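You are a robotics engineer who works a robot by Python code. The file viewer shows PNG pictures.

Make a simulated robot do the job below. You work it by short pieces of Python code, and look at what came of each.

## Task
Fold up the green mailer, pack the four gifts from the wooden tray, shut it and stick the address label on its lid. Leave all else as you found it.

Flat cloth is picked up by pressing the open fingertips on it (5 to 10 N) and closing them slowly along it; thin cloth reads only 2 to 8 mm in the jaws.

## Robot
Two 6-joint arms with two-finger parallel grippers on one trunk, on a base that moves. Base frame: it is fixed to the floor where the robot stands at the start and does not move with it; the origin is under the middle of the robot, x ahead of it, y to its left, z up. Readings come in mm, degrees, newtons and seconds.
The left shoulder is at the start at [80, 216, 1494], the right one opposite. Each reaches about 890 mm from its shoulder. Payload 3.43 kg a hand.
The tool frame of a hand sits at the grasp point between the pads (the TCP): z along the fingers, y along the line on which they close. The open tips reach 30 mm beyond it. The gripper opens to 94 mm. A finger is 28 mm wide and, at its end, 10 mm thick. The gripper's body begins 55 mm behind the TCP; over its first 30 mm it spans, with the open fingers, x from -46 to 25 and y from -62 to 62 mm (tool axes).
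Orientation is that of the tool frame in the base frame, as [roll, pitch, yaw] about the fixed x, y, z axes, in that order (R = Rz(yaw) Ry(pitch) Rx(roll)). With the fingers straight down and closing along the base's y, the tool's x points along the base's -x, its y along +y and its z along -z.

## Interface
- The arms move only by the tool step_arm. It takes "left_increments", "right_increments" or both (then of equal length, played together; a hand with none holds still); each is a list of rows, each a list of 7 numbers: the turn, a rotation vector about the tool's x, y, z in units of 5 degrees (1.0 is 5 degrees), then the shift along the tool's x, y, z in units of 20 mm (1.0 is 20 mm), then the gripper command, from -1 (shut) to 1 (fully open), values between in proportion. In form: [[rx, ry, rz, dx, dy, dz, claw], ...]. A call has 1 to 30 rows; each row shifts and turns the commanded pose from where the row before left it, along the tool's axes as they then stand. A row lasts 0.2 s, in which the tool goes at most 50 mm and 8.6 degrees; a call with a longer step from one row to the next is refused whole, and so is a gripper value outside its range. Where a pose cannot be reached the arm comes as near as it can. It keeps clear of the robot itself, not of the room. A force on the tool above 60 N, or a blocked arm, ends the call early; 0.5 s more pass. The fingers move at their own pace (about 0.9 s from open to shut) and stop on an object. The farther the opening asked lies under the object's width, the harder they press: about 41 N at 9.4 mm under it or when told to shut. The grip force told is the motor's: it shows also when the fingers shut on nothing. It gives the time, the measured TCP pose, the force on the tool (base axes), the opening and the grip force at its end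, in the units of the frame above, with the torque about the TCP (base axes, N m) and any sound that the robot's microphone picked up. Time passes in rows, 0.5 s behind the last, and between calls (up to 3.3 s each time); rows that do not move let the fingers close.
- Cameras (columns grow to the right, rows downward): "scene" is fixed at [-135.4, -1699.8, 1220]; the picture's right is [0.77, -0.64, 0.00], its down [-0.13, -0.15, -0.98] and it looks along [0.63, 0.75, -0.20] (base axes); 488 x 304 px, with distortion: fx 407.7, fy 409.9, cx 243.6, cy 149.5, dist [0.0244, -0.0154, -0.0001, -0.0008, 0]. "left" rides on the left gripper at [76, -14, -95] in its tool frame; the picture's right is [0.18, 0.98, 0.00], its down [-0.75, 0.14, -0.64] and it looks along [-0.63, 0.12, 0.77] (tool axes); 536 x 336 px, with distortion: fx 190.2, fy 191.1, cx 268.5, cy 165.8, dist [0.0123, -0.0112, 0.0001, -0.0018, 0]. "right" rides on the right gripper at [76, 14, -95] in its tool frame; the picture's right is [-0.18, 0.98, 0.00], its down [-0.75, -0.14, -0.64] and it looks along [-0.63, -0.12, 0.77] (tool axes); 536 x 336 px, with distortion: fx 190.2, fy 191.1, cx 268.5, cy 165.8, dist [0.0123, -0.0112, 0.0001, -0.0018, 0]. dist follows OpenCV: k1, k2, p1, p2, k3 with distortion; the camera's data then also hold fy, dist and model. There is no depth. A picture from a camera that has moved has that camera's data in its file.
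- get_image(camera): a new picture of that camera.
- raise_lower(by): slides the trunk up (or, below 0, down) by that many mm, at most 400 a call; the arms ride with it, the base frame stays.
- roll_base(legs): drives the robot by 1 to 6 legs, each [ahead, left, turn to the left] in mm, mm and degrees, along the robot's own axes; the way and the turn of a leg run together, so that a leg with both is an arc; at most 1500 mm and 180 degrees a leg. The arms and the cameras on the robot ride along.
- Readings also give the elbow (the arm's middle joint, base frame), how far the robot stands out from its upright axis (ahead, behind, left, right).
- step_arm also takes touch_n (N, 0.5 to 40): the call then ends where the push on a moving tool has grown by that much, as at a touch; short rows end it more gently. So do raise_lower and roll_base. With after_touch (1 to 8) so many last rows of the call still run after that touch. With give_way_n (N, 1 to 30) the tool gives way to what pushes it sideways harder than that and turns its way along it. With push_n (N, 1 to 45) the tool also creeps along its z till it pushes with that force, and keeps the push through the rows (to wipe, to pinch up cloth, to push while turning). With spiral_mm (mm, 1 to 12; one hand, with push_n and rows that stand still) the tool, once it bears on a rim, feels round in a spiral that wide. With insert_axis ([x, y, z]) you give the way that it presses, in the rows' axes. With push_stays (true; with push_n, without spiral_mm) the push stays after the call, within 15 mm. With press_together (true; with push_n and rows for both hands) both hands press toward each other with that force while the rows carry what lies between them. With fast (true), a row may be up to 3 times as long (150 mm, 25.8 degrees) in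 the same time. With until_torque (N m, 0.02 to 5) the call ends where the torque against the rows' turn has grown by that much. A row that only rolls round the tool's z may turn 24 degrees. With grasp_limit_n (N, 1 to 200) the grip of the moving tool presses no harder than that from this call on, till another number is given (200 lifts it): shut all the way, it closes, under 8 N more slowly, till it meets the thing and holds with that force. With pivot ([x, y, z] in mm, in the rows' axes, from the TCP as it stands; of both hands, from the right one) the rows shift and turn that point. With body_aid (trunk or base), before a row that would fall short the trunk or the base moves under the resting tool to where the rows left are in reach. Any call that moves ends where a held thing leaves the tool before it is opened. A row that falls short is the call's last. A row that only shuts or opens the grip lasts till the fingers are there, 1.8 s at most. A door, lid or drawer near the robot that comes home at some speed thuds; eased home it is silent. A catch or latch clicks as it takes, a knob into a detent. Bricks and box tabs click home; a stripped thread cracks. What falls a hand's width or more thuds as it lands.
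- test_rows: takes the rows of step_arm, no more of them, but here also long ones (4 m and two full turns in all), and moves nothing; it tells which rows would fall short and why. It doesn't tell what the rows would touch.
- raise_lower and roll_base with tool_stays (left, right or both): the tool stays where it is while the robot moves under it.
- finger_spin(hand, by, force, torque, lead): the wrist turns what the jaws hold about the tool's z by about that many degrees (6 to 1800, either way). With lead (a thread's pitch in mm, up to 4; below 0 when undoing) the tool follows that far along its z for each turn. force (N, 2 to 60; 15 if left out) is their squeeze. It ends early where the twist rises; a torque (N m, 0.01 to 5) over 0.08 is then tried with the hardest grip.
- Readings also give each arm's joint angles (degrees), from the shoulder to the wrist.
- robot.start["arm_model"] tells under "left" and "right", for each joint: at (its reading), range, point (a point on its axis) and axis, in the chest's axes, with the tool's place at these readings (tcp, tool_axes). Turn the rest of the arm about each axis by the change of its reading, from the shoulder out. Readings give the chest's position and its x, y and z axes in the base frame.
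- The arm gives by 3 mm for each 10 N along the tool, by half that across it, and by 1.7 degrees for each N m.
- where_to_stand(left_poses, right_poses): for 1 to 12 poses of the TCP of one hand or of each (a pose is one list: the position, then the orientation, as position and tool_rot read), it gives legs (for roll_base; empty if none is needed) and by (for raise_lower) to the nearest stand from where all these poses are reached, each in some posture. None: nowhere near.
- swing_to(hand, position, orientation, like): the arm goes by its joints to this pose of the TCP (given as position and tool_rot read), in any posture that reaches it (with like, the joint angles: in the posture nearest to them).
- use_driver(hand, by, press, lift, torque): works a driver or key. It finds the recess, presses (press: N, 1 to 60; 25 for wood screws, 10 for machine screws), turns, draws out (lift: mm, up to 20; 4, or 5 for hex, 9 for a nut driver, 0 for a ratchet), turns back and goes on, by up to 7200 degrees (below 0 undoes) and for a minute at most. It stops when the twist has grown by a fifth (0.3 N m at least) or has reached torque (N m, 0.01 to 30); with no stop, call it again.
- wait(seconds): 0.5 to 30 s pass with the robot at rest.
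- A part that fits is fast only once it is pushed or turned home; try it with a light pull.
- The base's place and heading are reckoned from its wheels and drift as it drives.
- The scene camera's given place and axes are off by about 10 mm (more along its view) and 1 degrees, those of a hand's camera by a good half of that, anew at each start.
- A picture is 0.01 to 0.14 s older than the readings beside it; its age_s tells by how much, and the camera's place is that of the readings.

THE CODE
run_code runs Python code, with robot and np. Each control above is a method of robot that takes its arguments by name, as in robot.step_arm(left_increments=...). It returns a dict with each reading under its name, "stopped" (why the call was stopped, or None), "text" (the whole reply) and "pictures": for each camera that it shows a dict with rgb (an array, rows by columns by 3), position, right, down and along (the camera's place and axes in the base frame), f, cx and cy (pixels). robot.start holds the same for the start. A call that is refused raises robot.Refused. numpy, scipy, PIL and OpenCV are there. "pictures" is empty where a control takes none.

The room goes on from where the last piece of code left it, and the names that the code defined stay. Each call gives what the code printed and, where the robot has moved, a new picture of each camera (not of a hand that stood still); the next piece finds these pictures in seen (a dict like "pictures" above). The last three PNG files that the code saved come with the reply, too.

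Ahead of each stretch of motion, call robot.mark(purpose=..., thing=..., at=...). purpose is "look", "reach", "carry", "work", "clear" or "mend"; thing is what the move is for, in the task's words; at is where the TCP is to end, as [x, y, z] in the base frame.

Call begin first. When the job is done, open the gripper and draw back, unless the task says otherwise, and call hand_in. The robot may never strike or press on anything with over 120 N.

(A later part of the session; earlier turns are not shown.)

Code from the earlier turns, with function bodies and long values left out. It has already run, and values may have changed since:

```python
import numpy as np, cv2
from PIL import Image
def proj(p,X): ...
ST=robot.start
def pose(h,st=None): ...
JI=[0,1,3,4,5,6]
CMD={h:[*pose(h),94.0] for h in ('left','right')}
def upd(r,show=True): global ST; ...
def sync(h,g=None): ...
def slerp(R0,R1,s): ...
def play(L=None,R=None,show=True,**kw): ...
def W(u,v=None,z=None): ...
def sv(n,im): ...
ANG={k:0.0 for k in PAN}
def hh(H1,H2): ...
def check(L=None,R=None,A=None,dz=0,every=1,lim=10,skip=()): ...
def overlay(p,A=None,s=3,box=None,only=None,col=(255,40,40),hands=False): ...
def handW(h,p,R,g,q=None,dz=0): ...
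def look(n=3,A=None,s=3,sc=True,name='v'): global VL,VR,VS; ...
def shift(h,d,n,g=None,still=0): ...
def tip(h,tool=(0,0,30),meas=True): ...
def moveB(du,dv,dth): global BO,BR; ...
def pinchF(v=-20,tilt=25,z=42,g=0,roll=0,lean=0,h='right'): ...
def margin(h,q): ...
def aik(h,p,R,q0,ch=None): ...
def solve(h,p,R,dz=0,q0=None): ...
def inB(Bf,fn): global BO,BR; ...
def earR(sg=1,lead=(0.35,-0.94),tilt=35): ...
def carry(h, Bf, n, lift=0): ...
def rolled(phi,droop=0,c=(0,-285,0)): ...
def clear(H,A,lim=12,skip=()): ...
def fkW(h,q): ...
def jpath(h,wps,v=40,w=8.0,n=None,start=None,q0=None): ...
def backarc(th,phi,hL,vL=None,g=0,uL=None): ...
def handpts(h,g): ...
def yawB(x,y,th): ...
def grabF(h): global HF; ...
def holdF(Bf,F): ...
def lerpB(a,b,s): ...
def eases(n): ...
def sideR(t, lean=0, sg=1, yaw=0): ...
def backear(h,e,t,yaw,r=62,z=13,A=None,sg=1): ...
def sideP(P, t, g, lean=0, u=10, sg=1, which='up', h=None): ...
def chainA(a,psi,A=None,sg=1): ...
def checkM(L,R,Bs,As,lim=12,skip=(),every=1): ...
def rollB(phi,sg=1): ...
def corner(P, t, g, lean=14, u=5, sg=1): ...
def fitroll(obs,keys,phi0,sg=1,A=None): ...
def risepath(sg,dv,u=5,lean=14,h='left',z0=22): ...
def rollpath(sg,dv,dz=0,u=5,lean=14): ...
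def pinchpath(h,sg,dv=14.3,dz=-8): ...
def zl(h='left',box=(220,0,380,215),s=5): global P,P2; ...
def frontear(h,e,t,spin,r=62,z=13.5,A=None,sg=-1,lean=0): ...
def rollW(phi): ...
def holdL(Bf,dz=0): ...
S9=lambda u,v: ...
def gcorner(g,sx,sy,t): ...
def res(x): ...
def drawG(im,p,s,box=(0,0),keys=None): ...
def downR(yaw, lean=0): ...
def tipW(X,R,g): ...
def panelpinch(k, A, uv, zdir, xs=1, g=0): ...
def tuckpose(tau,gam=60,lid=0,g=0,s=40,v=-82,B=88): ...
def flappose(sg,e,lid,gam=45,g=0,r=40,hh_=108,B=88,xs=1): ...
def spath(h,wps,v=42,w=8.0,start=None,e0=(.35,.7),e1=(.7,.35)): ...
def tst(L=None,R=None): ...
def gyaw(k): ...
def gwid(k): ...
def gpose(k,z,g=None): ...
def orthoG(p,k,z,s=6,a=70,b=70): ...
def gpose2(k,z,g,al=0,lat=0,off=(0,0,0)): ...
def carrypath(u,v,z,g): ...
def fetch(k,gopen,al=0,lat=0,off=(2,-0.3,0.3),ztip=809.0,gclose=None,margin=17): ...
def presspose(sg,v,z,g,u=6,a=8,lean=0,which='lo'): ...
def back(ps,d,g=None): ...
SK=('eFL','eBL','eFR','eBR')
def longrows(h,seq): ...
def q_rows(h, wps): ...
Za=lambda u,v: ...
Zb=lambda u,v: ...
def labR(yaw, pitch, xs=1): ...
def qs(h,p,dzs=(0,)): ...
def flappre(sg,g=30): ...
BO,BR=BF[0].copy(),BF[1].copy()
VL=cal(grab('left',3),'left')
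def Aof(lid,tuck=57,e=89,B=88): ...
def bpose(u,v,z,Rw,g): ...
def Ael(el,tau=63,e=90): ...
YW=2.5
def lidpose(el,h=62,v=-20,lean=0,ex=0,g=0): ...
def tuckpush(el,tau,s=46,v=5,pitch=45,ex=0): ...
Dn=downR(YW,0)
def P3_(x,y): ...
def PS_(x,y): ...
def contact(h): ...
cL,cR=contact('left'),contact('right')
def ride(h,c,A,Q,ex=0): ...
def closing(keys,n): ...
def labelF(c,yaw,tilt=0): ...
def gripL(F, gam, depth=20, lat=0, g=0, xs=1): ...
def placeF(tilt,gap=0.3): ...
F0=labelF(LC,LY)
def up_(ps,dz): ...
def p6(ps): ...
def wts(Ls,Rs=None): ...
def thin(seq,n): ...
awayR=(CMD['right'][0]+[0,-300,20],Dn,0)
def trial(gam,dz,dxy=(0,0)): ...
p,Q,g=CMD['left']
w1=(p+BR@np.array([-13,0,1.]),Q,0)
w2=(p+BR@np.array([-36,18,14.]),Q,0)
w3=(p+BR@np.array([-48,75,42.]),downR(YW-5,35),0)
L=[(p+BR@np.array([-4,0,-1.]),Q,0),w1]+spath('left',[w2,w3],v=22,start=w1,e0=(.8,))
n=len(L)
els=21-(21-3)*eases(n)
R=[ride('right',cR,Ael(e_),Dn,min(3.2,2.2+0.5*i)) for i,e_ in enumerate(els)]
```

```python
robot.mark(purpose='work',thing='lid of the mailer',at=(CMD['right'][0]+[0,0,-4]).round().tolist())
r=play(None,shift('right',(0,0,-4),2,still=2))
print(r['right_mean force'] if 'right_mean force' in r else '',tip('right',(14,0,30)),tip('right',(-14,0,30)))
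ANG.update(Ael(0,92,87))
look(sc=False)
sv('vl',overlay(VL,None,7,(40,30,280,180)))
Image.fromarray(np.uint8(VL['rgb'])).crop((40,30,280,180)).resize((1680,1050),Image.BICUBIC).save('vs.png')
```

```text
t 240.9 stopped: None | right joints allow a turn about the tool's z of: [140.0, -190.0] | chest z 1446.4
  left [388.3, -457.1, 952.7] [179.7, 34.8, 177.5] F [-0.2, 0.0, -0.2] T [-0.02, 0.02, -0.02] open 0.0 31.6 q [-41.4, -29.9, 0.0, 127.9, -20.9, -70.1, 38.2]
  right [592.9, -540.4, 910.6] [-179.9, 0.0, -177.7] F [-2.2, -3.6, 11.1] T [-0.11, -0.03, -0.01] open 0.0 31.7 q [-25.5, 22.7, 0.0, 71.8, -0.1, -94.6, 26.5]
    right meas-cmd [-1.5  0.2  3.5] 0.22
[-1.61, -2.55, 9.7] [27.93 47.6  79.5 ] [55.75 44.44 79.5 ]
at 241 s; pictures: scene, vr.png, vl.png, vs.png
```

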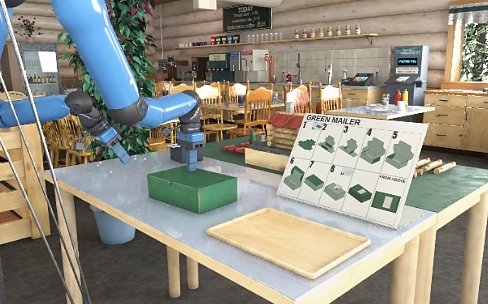

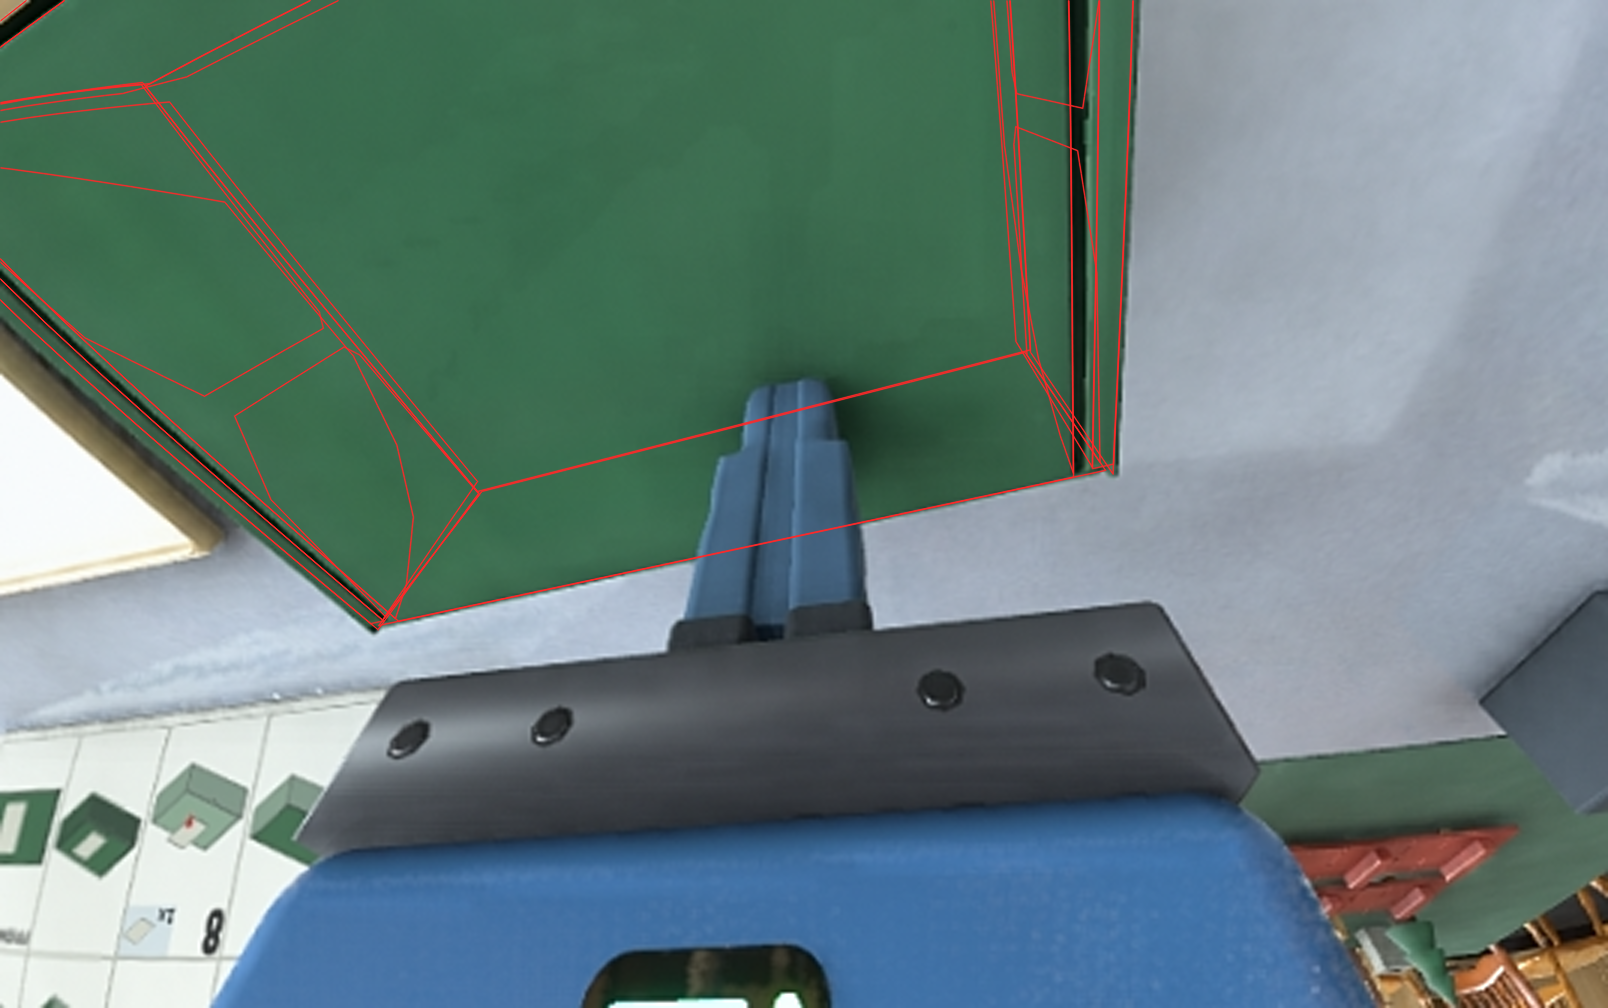

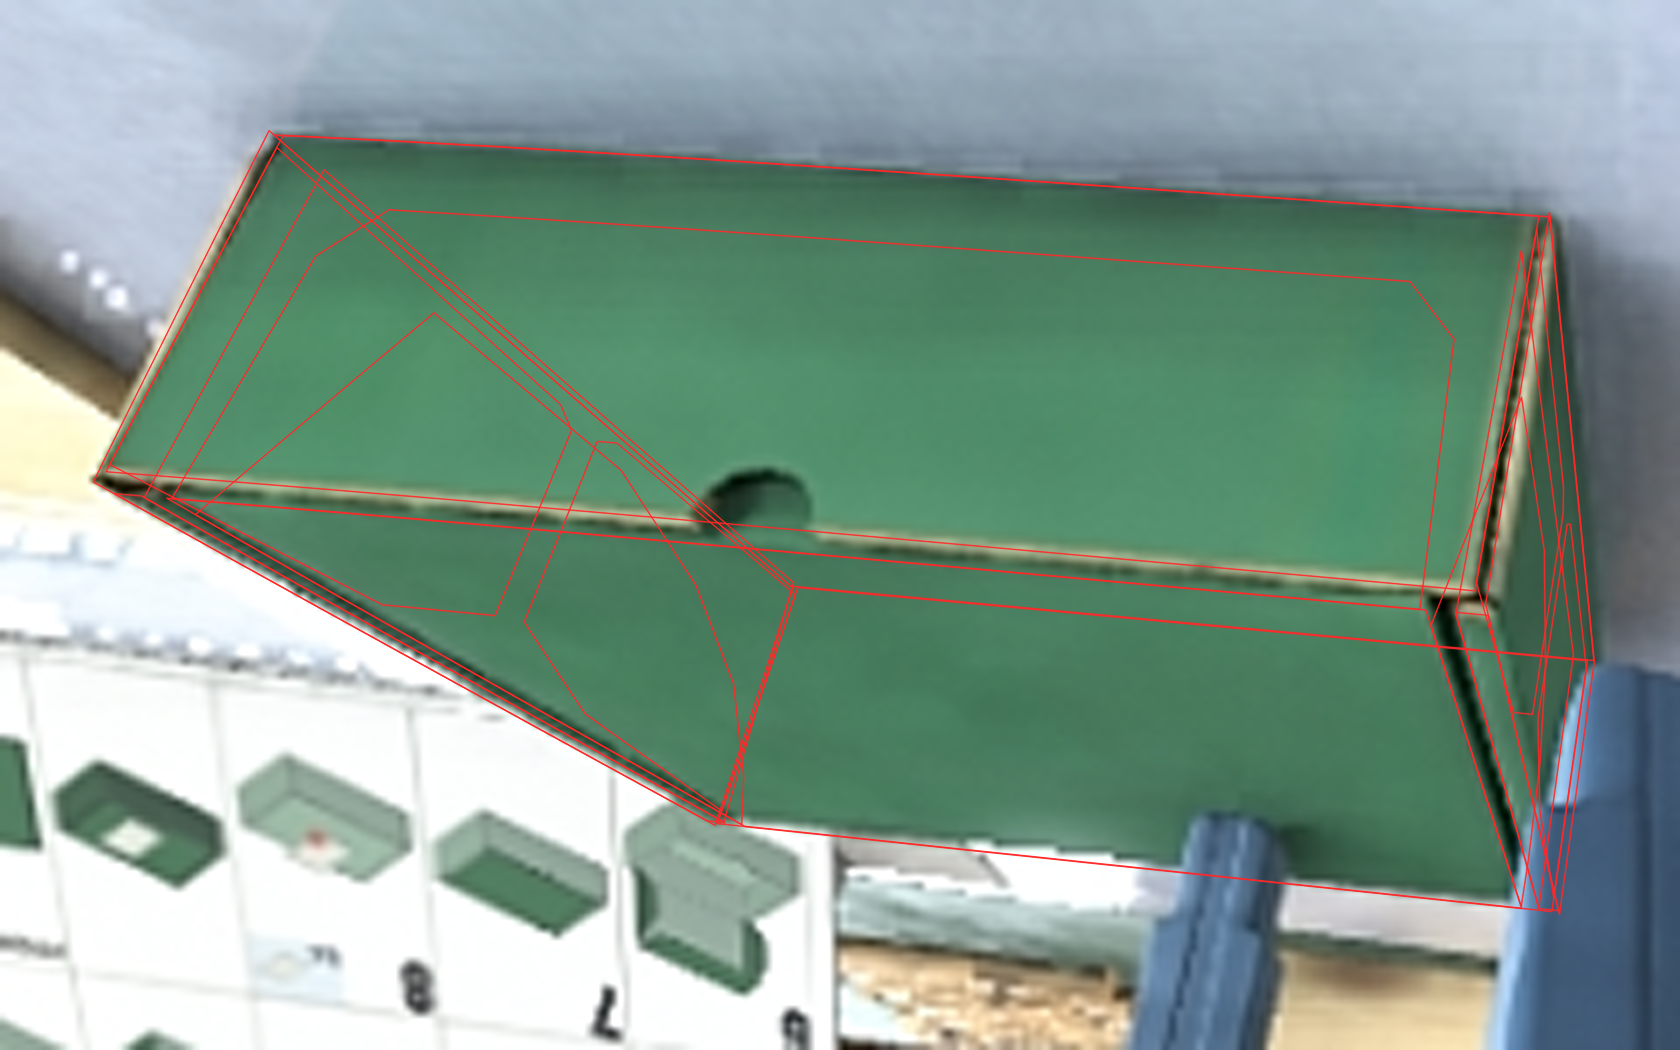

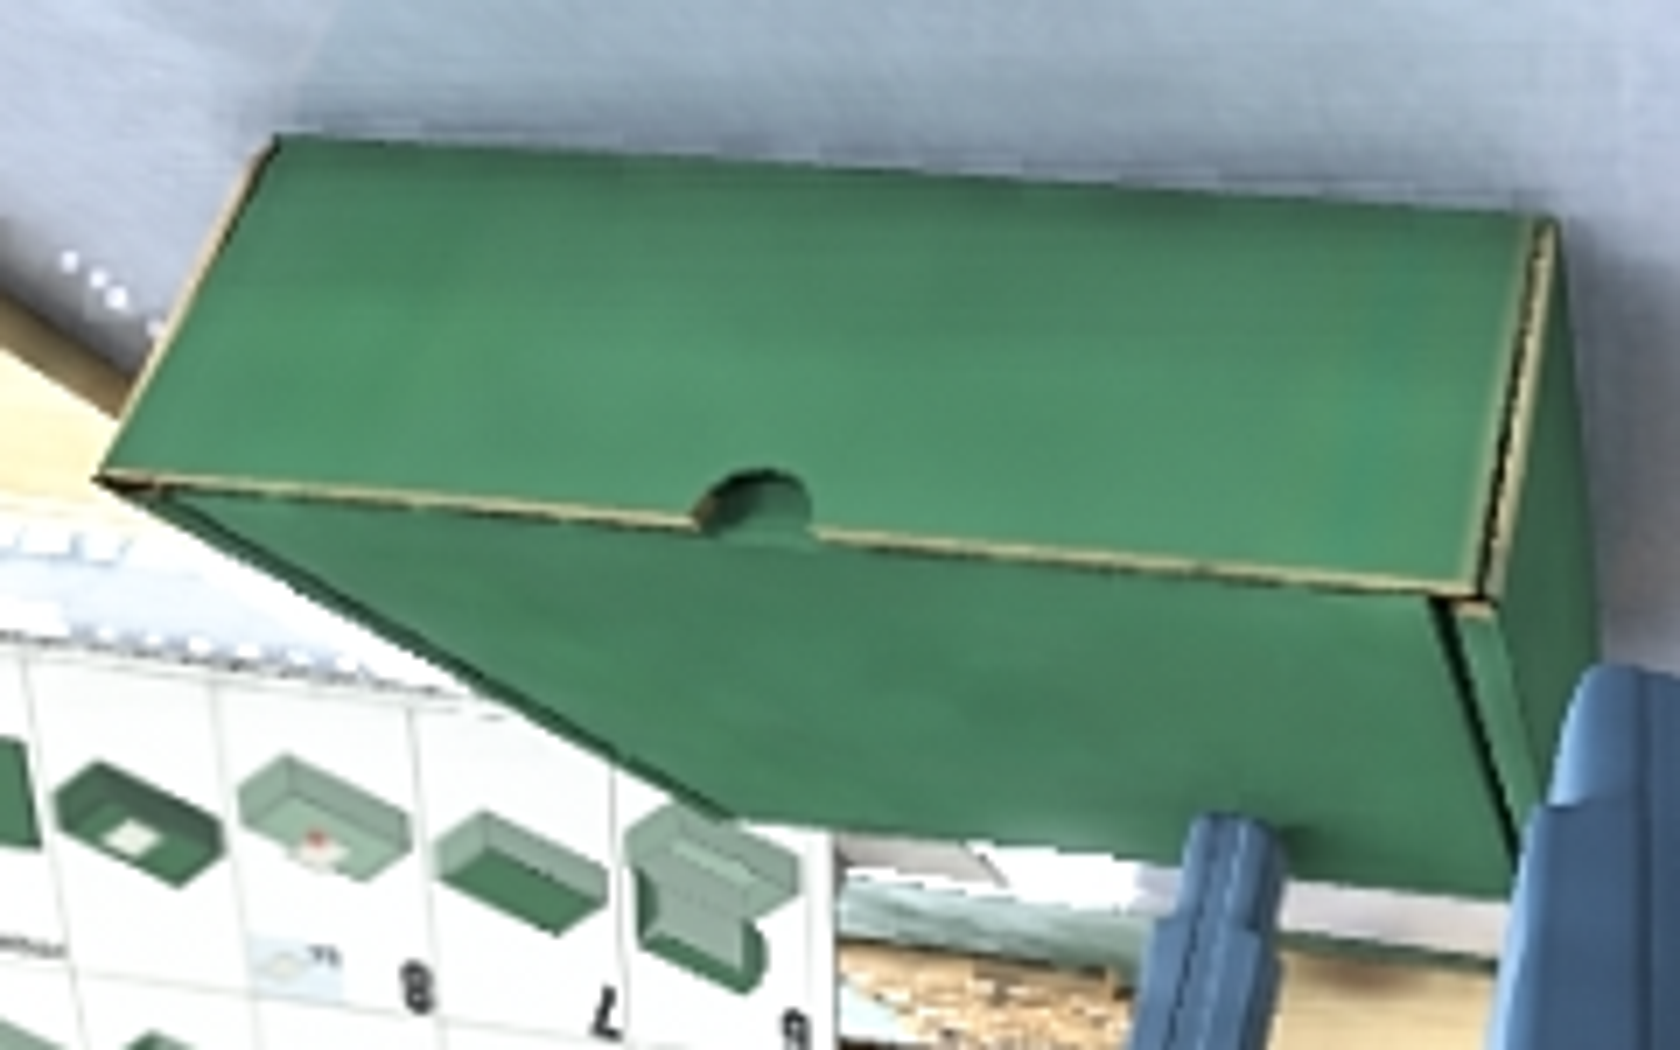

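```python
ANG.update(F=89.5,tuck=91); moveB(0.5,0.5,0)
BY=np.degrees(np.arctan2(BR[1,0],BR[0,0])); print(BO,BY)
for t,lean in ((20,0),(30,0),(25,12),(15,20),(0,30)):
    Rr=sideR(t,lean,-1); P=tipW(W(50,0,85),Rr,0)
    print(t,lean,qs('right',P,(0,-210)),'| near end',qs('right',tipW(W(-35,0,85),Rr,0),(-210,)))
for gam in (-16,-20):
    Pk=gripL(F0,gam,16)
    for dz in (-200,-215,-230):
        q0=np.array([35,34,0,46,-83,56,-12.])
        q,e=solve('left',Pk[0],Pk[1],dz,q0); b=back(Pk,70); q2,e2=solve('left',b[0],b[1],dz,q)
        Pp=gripL(placeF(12),gam,16); q3,e3=solve('left',Pp[0],Pp[1],dz,np.array([-53,-14,0,125,-51,-48,-37.]))
        print(gam,dz,q[JI].round(),e,q2[JI].round(),q3[JI].round())
print(robot.start['arm_model']['left'])
```

```text
[ 558.99 -591.74  801.1 ] 8.769893044710129
20 0 [-11, 19, 75, 20, -93, 6]            [-11, 28, 101, 24, -125, 20]!9       | near end [-12, 17, 119, 27, -131, 25]!15     
30 0 [-6, 19, 73, 30, -91, 1]             [-6, 27, 100, 36, -121, 21]!5        | near end [-6, 15, 118, 38, -126, 26]!11      
25 12 [-9, 12, 84, 25, -83, 0]             [-9, 21, 110, 27, -115, 16]          | near end [-9, 10, 127, 28, -120, 19]!5       
15 20 [-14, 7, 91, 12, -76, 6]             [-14, 18, 116, 13, -112, 13]         | near end [-17, 7, 132, 12, -117, 16]!1       
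0 30 [-25, 3, 94, -10, -69, 20]           [-25, 14, 121, -10, -106, 14]        | near end [-30, 3, 135, -13, -110, 17]        
-16 -200 [ 36.  34.  45. -83.  58. -12.] 0.0 [ 43.  26.  59. -88.  64.  -5.] [-58. -12. 120. -61. -55. -29.]
-16 -215 [ 36.  33.  50. -86.  57.  -8.] 0.0 [ 43.  26.  63. -89.  64.  -2.] [-58. -12. 123. -59. -56. -32.]
-16 -230 [ 36.  33.  54. -88.  57.  -4.] 0.0 [ 43.  25.  66. -91.  64.   2.] [-58. -11. 125. -58. -58. -35.]
-20 -200 [ 37.  39.  37. -83.  63. -16.] 0.0 [ 44.  30.  52. -87.  69.  -8.] [-55. -14. 122. -57. -49. -31.]
-20 -215 [ 37.  37.  43. -85.  62. -11.] 0.0 [ 44.  30.  56. -88.  69.  -4.] [-55. -14. 124. -55. -51. -34.]
-20 -230 [ 37.  36.  48. -87.  62.  -7.] 0.0 [ 44.  29.  60. -90.  69.  -1.] [-55. -13. 126. -53. -52. -37.]
{'at': [-26.91, 19.7, 0.0, 81.54, 0.0, -101.25, 26.9], 'range': [[-107.0, 107.0], [-66.0, 124.0], [0.0, 0.0], [2.0, 147.0], [-164.0, 164.0], [-115.0, 115.0], [-172.0, 172.0]], 'point': [[79.7, 215.9, 102.1], [79.7, 215.9, 0.2], [112.4, 199.3, -102.2], [219.8, 144.7, -328.5], [315.1, 96.4, -345.0], [504.0, 0.5, -302.8], [504.0, 0.5, -372.8]], 'axis': [[-0.0002, 0.0002, 1.0], [-0.4525, -0.8917, 0.0001], [0.0, 0.0, 0.0], [-0.4525, -0.8917, 0.0001], [-0.8746, 0.4438, -0.1953], [-0.4525, -0.8918, 0.0], [-0.0002, 0.0001, 1.0]], 'slides': [False, False, False, False, False, False, False], 'tcp': [504.0, 0.5, -507.8], 'tool_axes': [[-1.0, 0.0, -0.0002], [0.0, 1.0, -0.0001], [0.0002, -0.0001, -1.0]]}
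at 241 s; pictures: none, as the robot has not moved
```

```python
from PIL import ImageDraw
def labcorn(F,z=0): return np.array([F[0]+F[1]@np.array([a*56.5,b*37.5,z]) for a,b in ((-1,-1),(-1,1),(1,1),(1,-1))])
def drawon(V,polys_,s,box):
    im=Image.fromarray(np.uint8(np.clip(V['rgb'],0,255))).crop(box).resize(((box[2]-box[0])*s,(box[3]-box[1])*s),Image.BICUBIC); d=ImageDraw.Draw(im)
    for P,col in polys_:
        X=np.vstack([np.linspace(a,b,8) for a,b in zip(P,np.roll(P,-1,0))]); uv=(proj(V,X)-box[:2]+.5)*s
        d.line([tuple(q) for q in uv],fill=col,width=1)
    return im
disp=[np.array([[797,-135,z],[799,-20,z],[902,-22,z],[900,-137,z]],float) for z in (800,873)]
drawon(VL,[(labcorn(F0),'red')]+[(d_,'yellow') for d_ in disp],14,(335,160,415,210)).save('vl.png')
for t,lean in ((45,10),(50,15),(55,10),(45,25)):
    Rr=sideR(t,lean,-1); P=tipW(W(50,0,85),Rr,0)
    print(t,lean,qs('right',P,(0,-220)),'| near end',qs('right',tipW(W(-35,0,85),Rr,0),(-220,)),'| wait',qs('right',tipW(W(55,-30,125),Rr,0),(0,-220,)))
```

```text
45 10 [0, 15, 71, 46, -84, -14]            [0, 21, 104, 50, -110, 15]           | near end [1, 9, 121, 52, -115, 18]            | wait [4, 16, 77, 46, -92, -11]            [4, 25, 105, 53, -116, 17]!1        
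50 15 [2, 14, 69, 52, -82, -22]            [2, 18, 104, 54, -106, 9]            | near end [4, 6, 120, 56, -110, 13]            | wait [6, 15, 75, 52, -90, -18]            [6, 23, 105, 58, -112, 12]          
55 10 [3, 18, 61, 56, -86, -22]            [3, 20, 99, 60, -107, 11]            | near end [5, 8, 116, 62, -111, 15]            | wait [7, 19, 68, 55, -93, -18]            [7, 24, 100, 63, -113, 15]          
45 25 [1, 8, 78, 50, -75, -25]             [1, 14, 111, 48, -101, 4]            | near end [2, 2, 127, 50, -104, 6]             | wait [5, 9, 84, 49, -83, -23]             [5, 19, 113, 52, -107, 6]
at 241 s; pictures: vl.png
```

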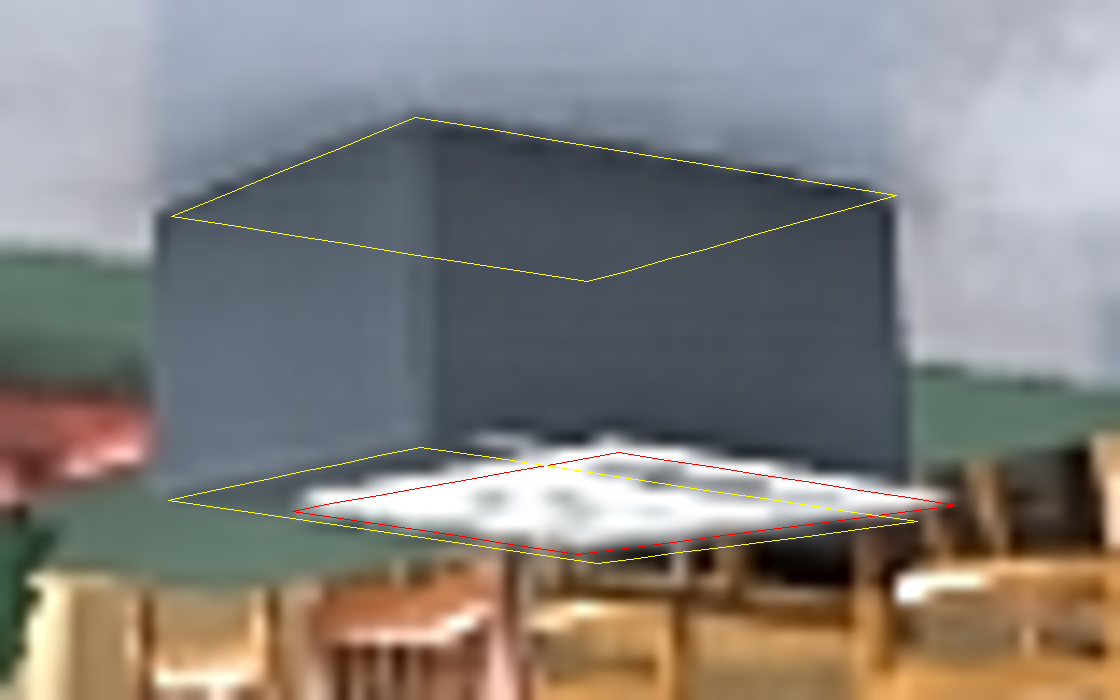

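```python
DZ=-220; GAM=-22
for t,yw in ((50,25),(55,22),(52,30)):
    Rr=sideR(t,0,-1,yw); P=tipW(W(50,0,85),Rr,0)
    print(t,yw,qs('right',P,(0,DZ)),'| near end',qs('right',tipW(W(-35,0,85),Rr,0),(DZ,)),'| wait',qs('right',tipW(W(60,-45,120),Rr,0),(0,DZ,)))
RP=sideR(52,0,-1,28)
waitR=tipW(W(62,-45,122),RP,0)
p,Q,g=CMD['right']
R=[(p+[0,0,8],Q,0)]; R+=spath('right',[(p+[0,-3,25],slerp(Q,RP,0.08),0),waitR],v=35,start=R[0])
check(None,R,lim=20,skip=SK); print(len(R),tst(None,R))
Pk=gripL(F0,GAM,16,g=24); pre=up_(back(Pk,70),DZ)
qpre=solve('left',pre[0],pre[1],0,np.array([44,30,0,56,-88,69,-4.]))[0]; print(qpre.round(),pre[0])
q0=np.array(ST['left_joint angles'])
for s_ in np.linspace(0,1,9):
    q=q0+s_*(qpre-q0); p,Q=fkW('left',q); H=handW('left',p,Q,0,q); A_=np.vstack(list(H.values()))
    print(q[JI].round(),p.round(),clear(H,ANG,60,SK),A_[:,2].min().round(),hh(H,handW('right',*waitR,solve('right',*waitR[:2])[0])))
```

```text
50 25 [0, 7, 79, 49, -73, 10]              [0, 13, 112, 47, -100, 39]           | near end [2, 1, 128, 49, -103, 41]            | wait [6, 10, 83, 49, -82, 10]             [6, 18, 112, 51, -107, 39]          
55 22 [2, 9, 74, 55, -75, 3]               [2, 13, 110, 53, -98, 34]            | near end [4, 1, 125, 55, -102, 36]            | wait [8, 11, 78, 55, -83, 4]              [8, 18, 109, 57, -105, 35]          
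52 30 [0, 5, 81, 50, -69, 12]              [0, 10, 115, 46, -95, 42]            | near end [2, -2, 130, 47, -98, 43]            | wait [6, 7, 85, 50, -77, 13]              [6, 16, 115, 50, -102, 42]          
0  r q[-25, 23, 72, 0, -95, 26] {'f+:lid': 4.4, 'f-:lid': 4.4} hh 109.1
1  r q[-24, 22, 76, 2, -97, 26] {'f+:lid': 16.3, 'f-:lid': 15.9} hh 113.0
2  r q[-22, 20, 80, 6, -96, 27] {} hh 118.1
3  r q[-18, 17, 84, 13, -93, 26] {} hh 127.9
4  r q[-14, 14, 87, 19, -89, 25] {} hh 140.2
5  r q[-10, 11, 89, 26, -86, 23] {} hh 153.6
6  r q[-5, 10, 89, 34, -83, 20] {} hh 170.8
7  r q[1, 8, 87, 42, -80, 16] {} hh 191.8
8  r q[5, 8, 85, 48, -79, 13] {} hh 208.8
9  l q {} r q[7, 8, 84, 51, -79, 11] {} hh 217.9
every row is in reach
10 True
[ 44.  32.   0.  53. -88.  71.  -5.] [ 688.67  -36.91 1095.8 ]
[-41. -30. 128. -21. -70.  38.] [ 388. -456.  953.] {} 921.0 216.0
[-31. -22. 119. -29. -52.  33.] [ 490. -441.  969.] {} 939.0 187.7
[-20. -14. 109. -38. -35.  27.] [ 579. -406.  999.] {} 939.0 200.4
[ -9.  -7. 100. -46. -17.  22.] [ 650. -359. 1033.] {} 948.0 230.9
[  1.   1.  91. -55.   1.  17.] [ 701. -304. 1065.] {} 966.0 282.4
[ 12.   9.  81. -63.  18.  11.] [ 734. -244. 1087.] {} 991.0 349.1
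[ 23.  16.  72. -72.  36.   6.] [ 746. -179. 1098.] {} 1014.0 384.8
[ 33.  24.  63. -80.  53.   0.] [ 732. -109. 1099.] {} 1033.0 434.9
[ 44.  32.  53. -88.  71.  -5.] [ 689.  -37. 1096.] {} 1051.0 491.9
at 241 s; pictures: scene
```

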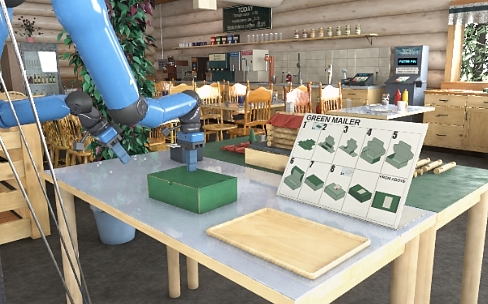

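```python
robot.mark(purpose='clear',thing='lid of the mailer',at=waitR[0].round().tolist())
r=play(None,R)
look(sc=False)
Image.fromarray(np.uint8(VL['rgb'])).crop((40,30,280,180)).resize((1680,1050),Image.BICUBIC).save('vs.png')
```

```text
t 243.5 stopped: None | right joints allow a turn about the tool's z of: [160.0, -180.0] | chest z 1446.3
  left [388.2, -455.5, 952.5] [179.8, 34.7, 177.6] F [0.1, -0.5, -0.4] T [0.01, 0.01, -0.01] open 0.0 32.1 q [-41.4, -29.9, 0.0, 127.9, -20.9, -70.0, 38.2]
  right [622.4, -651.0, 940.9] [127.8, -0.5, 160.3] F [0.6, 0.0, -0.5] T [-0.04, -0.02, 0.01] open 0.0 31.4 q [6.9, 8.2, 0.0, 83.6, 50.8, -78.8, 11.6]
    right meas-cmd [ 3.1 -1.9 -0.7] 0.72
at 243 s; pictures: scene, right, vl.png, vr.png, vs.png
```

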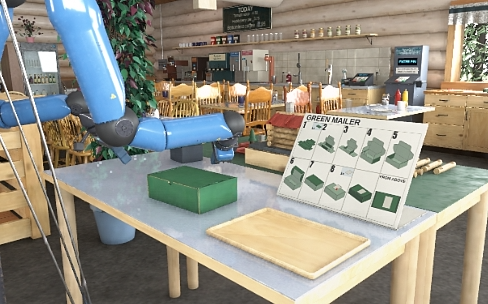

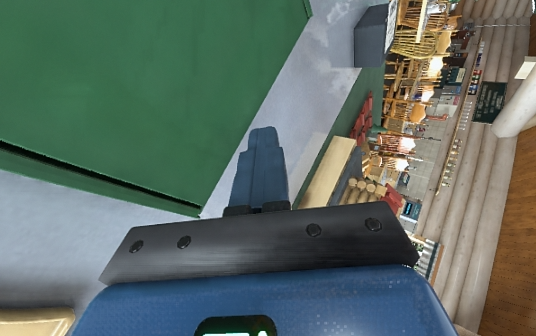

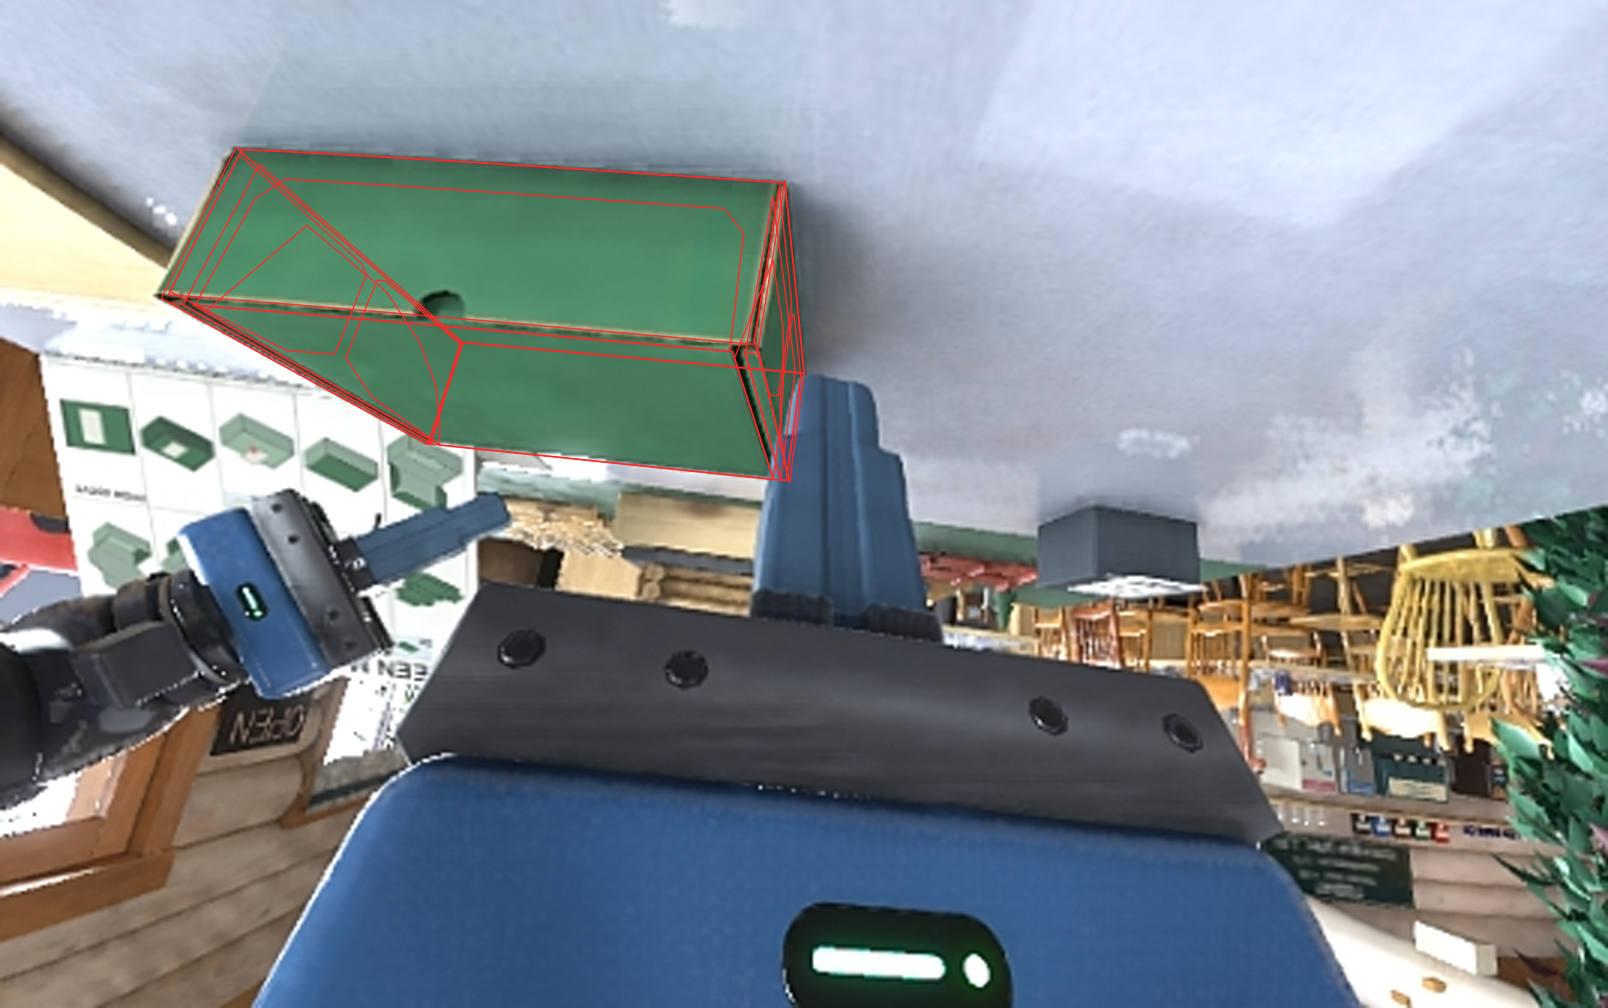

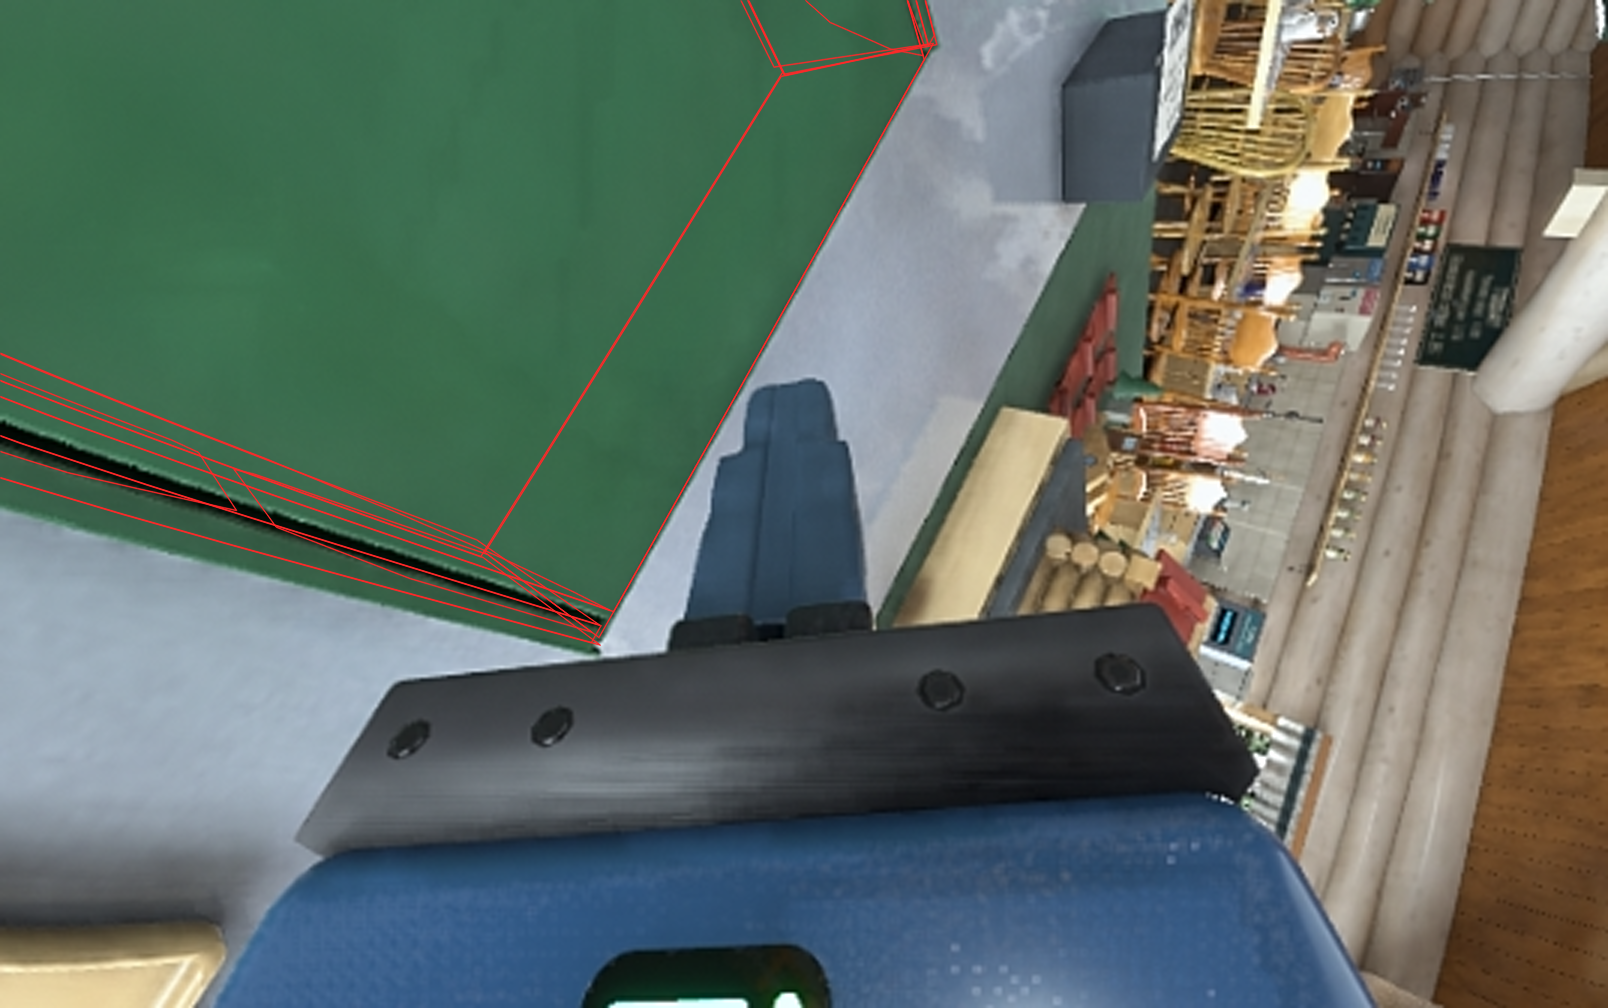

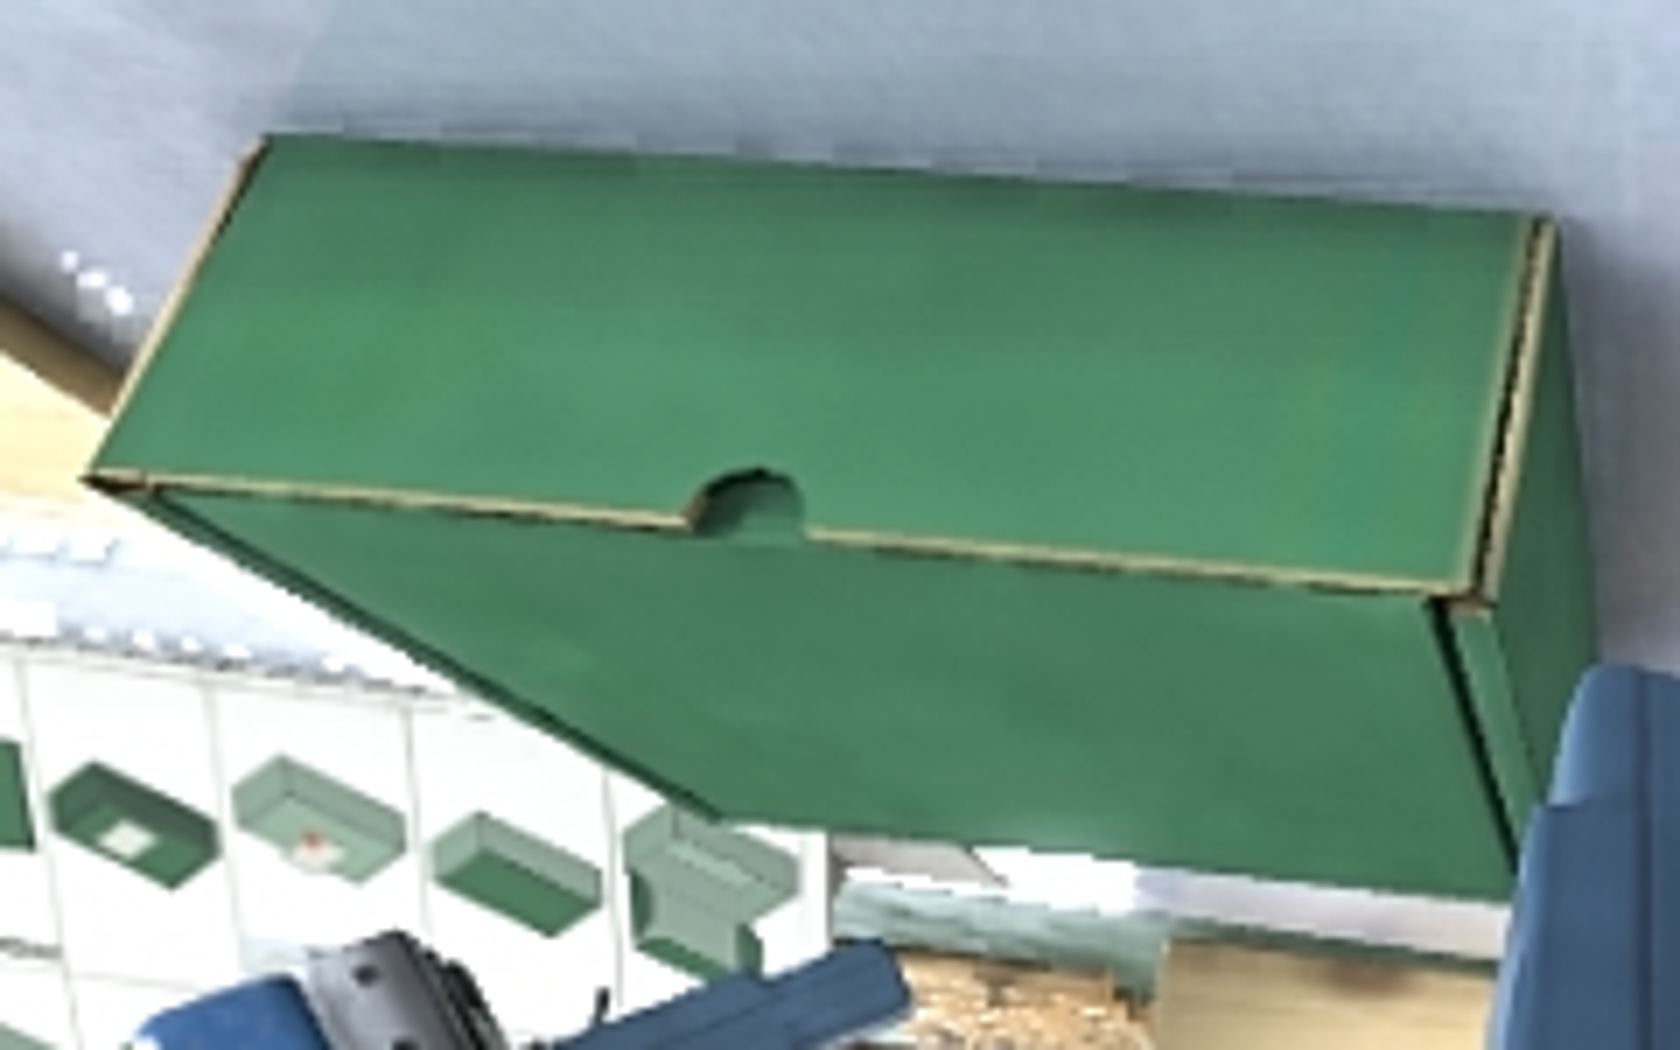

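```python
moveB(0,-2,0)
robot.mark(purpose='reach',thing='address label',at=back(Pk,70)[0].round().tolist())
pp6=p6(pre)
r=upd(robot.swing_to(hand='left',position=pp6[:3],orientation=pp6[3:],like=qpre.round(1).tolist())); sync('left')
if not r['stopped'] and np.abs(np.array(ST['left_joint angles'])-qpre).max()<10:
    r=upd(robot.raise_lower(by=float(back(Pk,70)[0][2]+2-pose('left')[0][2]),tool_stays='right')); sync('left'); sync('right')
    look()
    drawon(VL,[(labcorn(F0),'red')]+[(d_,'yellow') for d_ in disp],3,(0,0,536,336)).save('vl.png')
```

```text
t 248.2 stopped: None |  | chest z 1446.3
  left [688.6, -37.9, 1096.3] [90.0, 0.0, 65.9] F [-0.2, 1.2, 0.2] T [-0.04, -0.02, 0.03] open 0.0 32.1 q [44.1, 31.5, 0.0, 54.3, -88.6, 71.3, -4.5]
  right [622.4, -650.8, 940.6] [128.0, -0.3, 160.4] F [0.4, -0.4, -0.7] T [0.02, 0.01, 0.0] open 0.0 31.6 q [6.8, 8.1, 0.0, 83.7, 50.7, -78.8, 11.6]
t 251.8 stopped: None |  | chest z 1229.2
  left [690.2, -37.3, 878.0] [90.0, 0.0, 65.8] F [0.7, 0.6, 0.4] T [-0.02, 0.0, 0.0] open 0.0 31.8 q [44.1, 31.7, 0.0, 53.9, -88.5, 71.3, -4.7]
  right [620.7, -649.8, 940.4] [127.9, -0.2, 160.4] F [-0.1, 0.2, 0.1] T [-0.03, 0.0, -0.01] open 0.0 31.8 q [6.8, 16.6, 0.0, 113.2, 51.2, -103.2, 40.8]
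at 252 s; pictures: scene, left, vr.png, vs.png, vl.png
```

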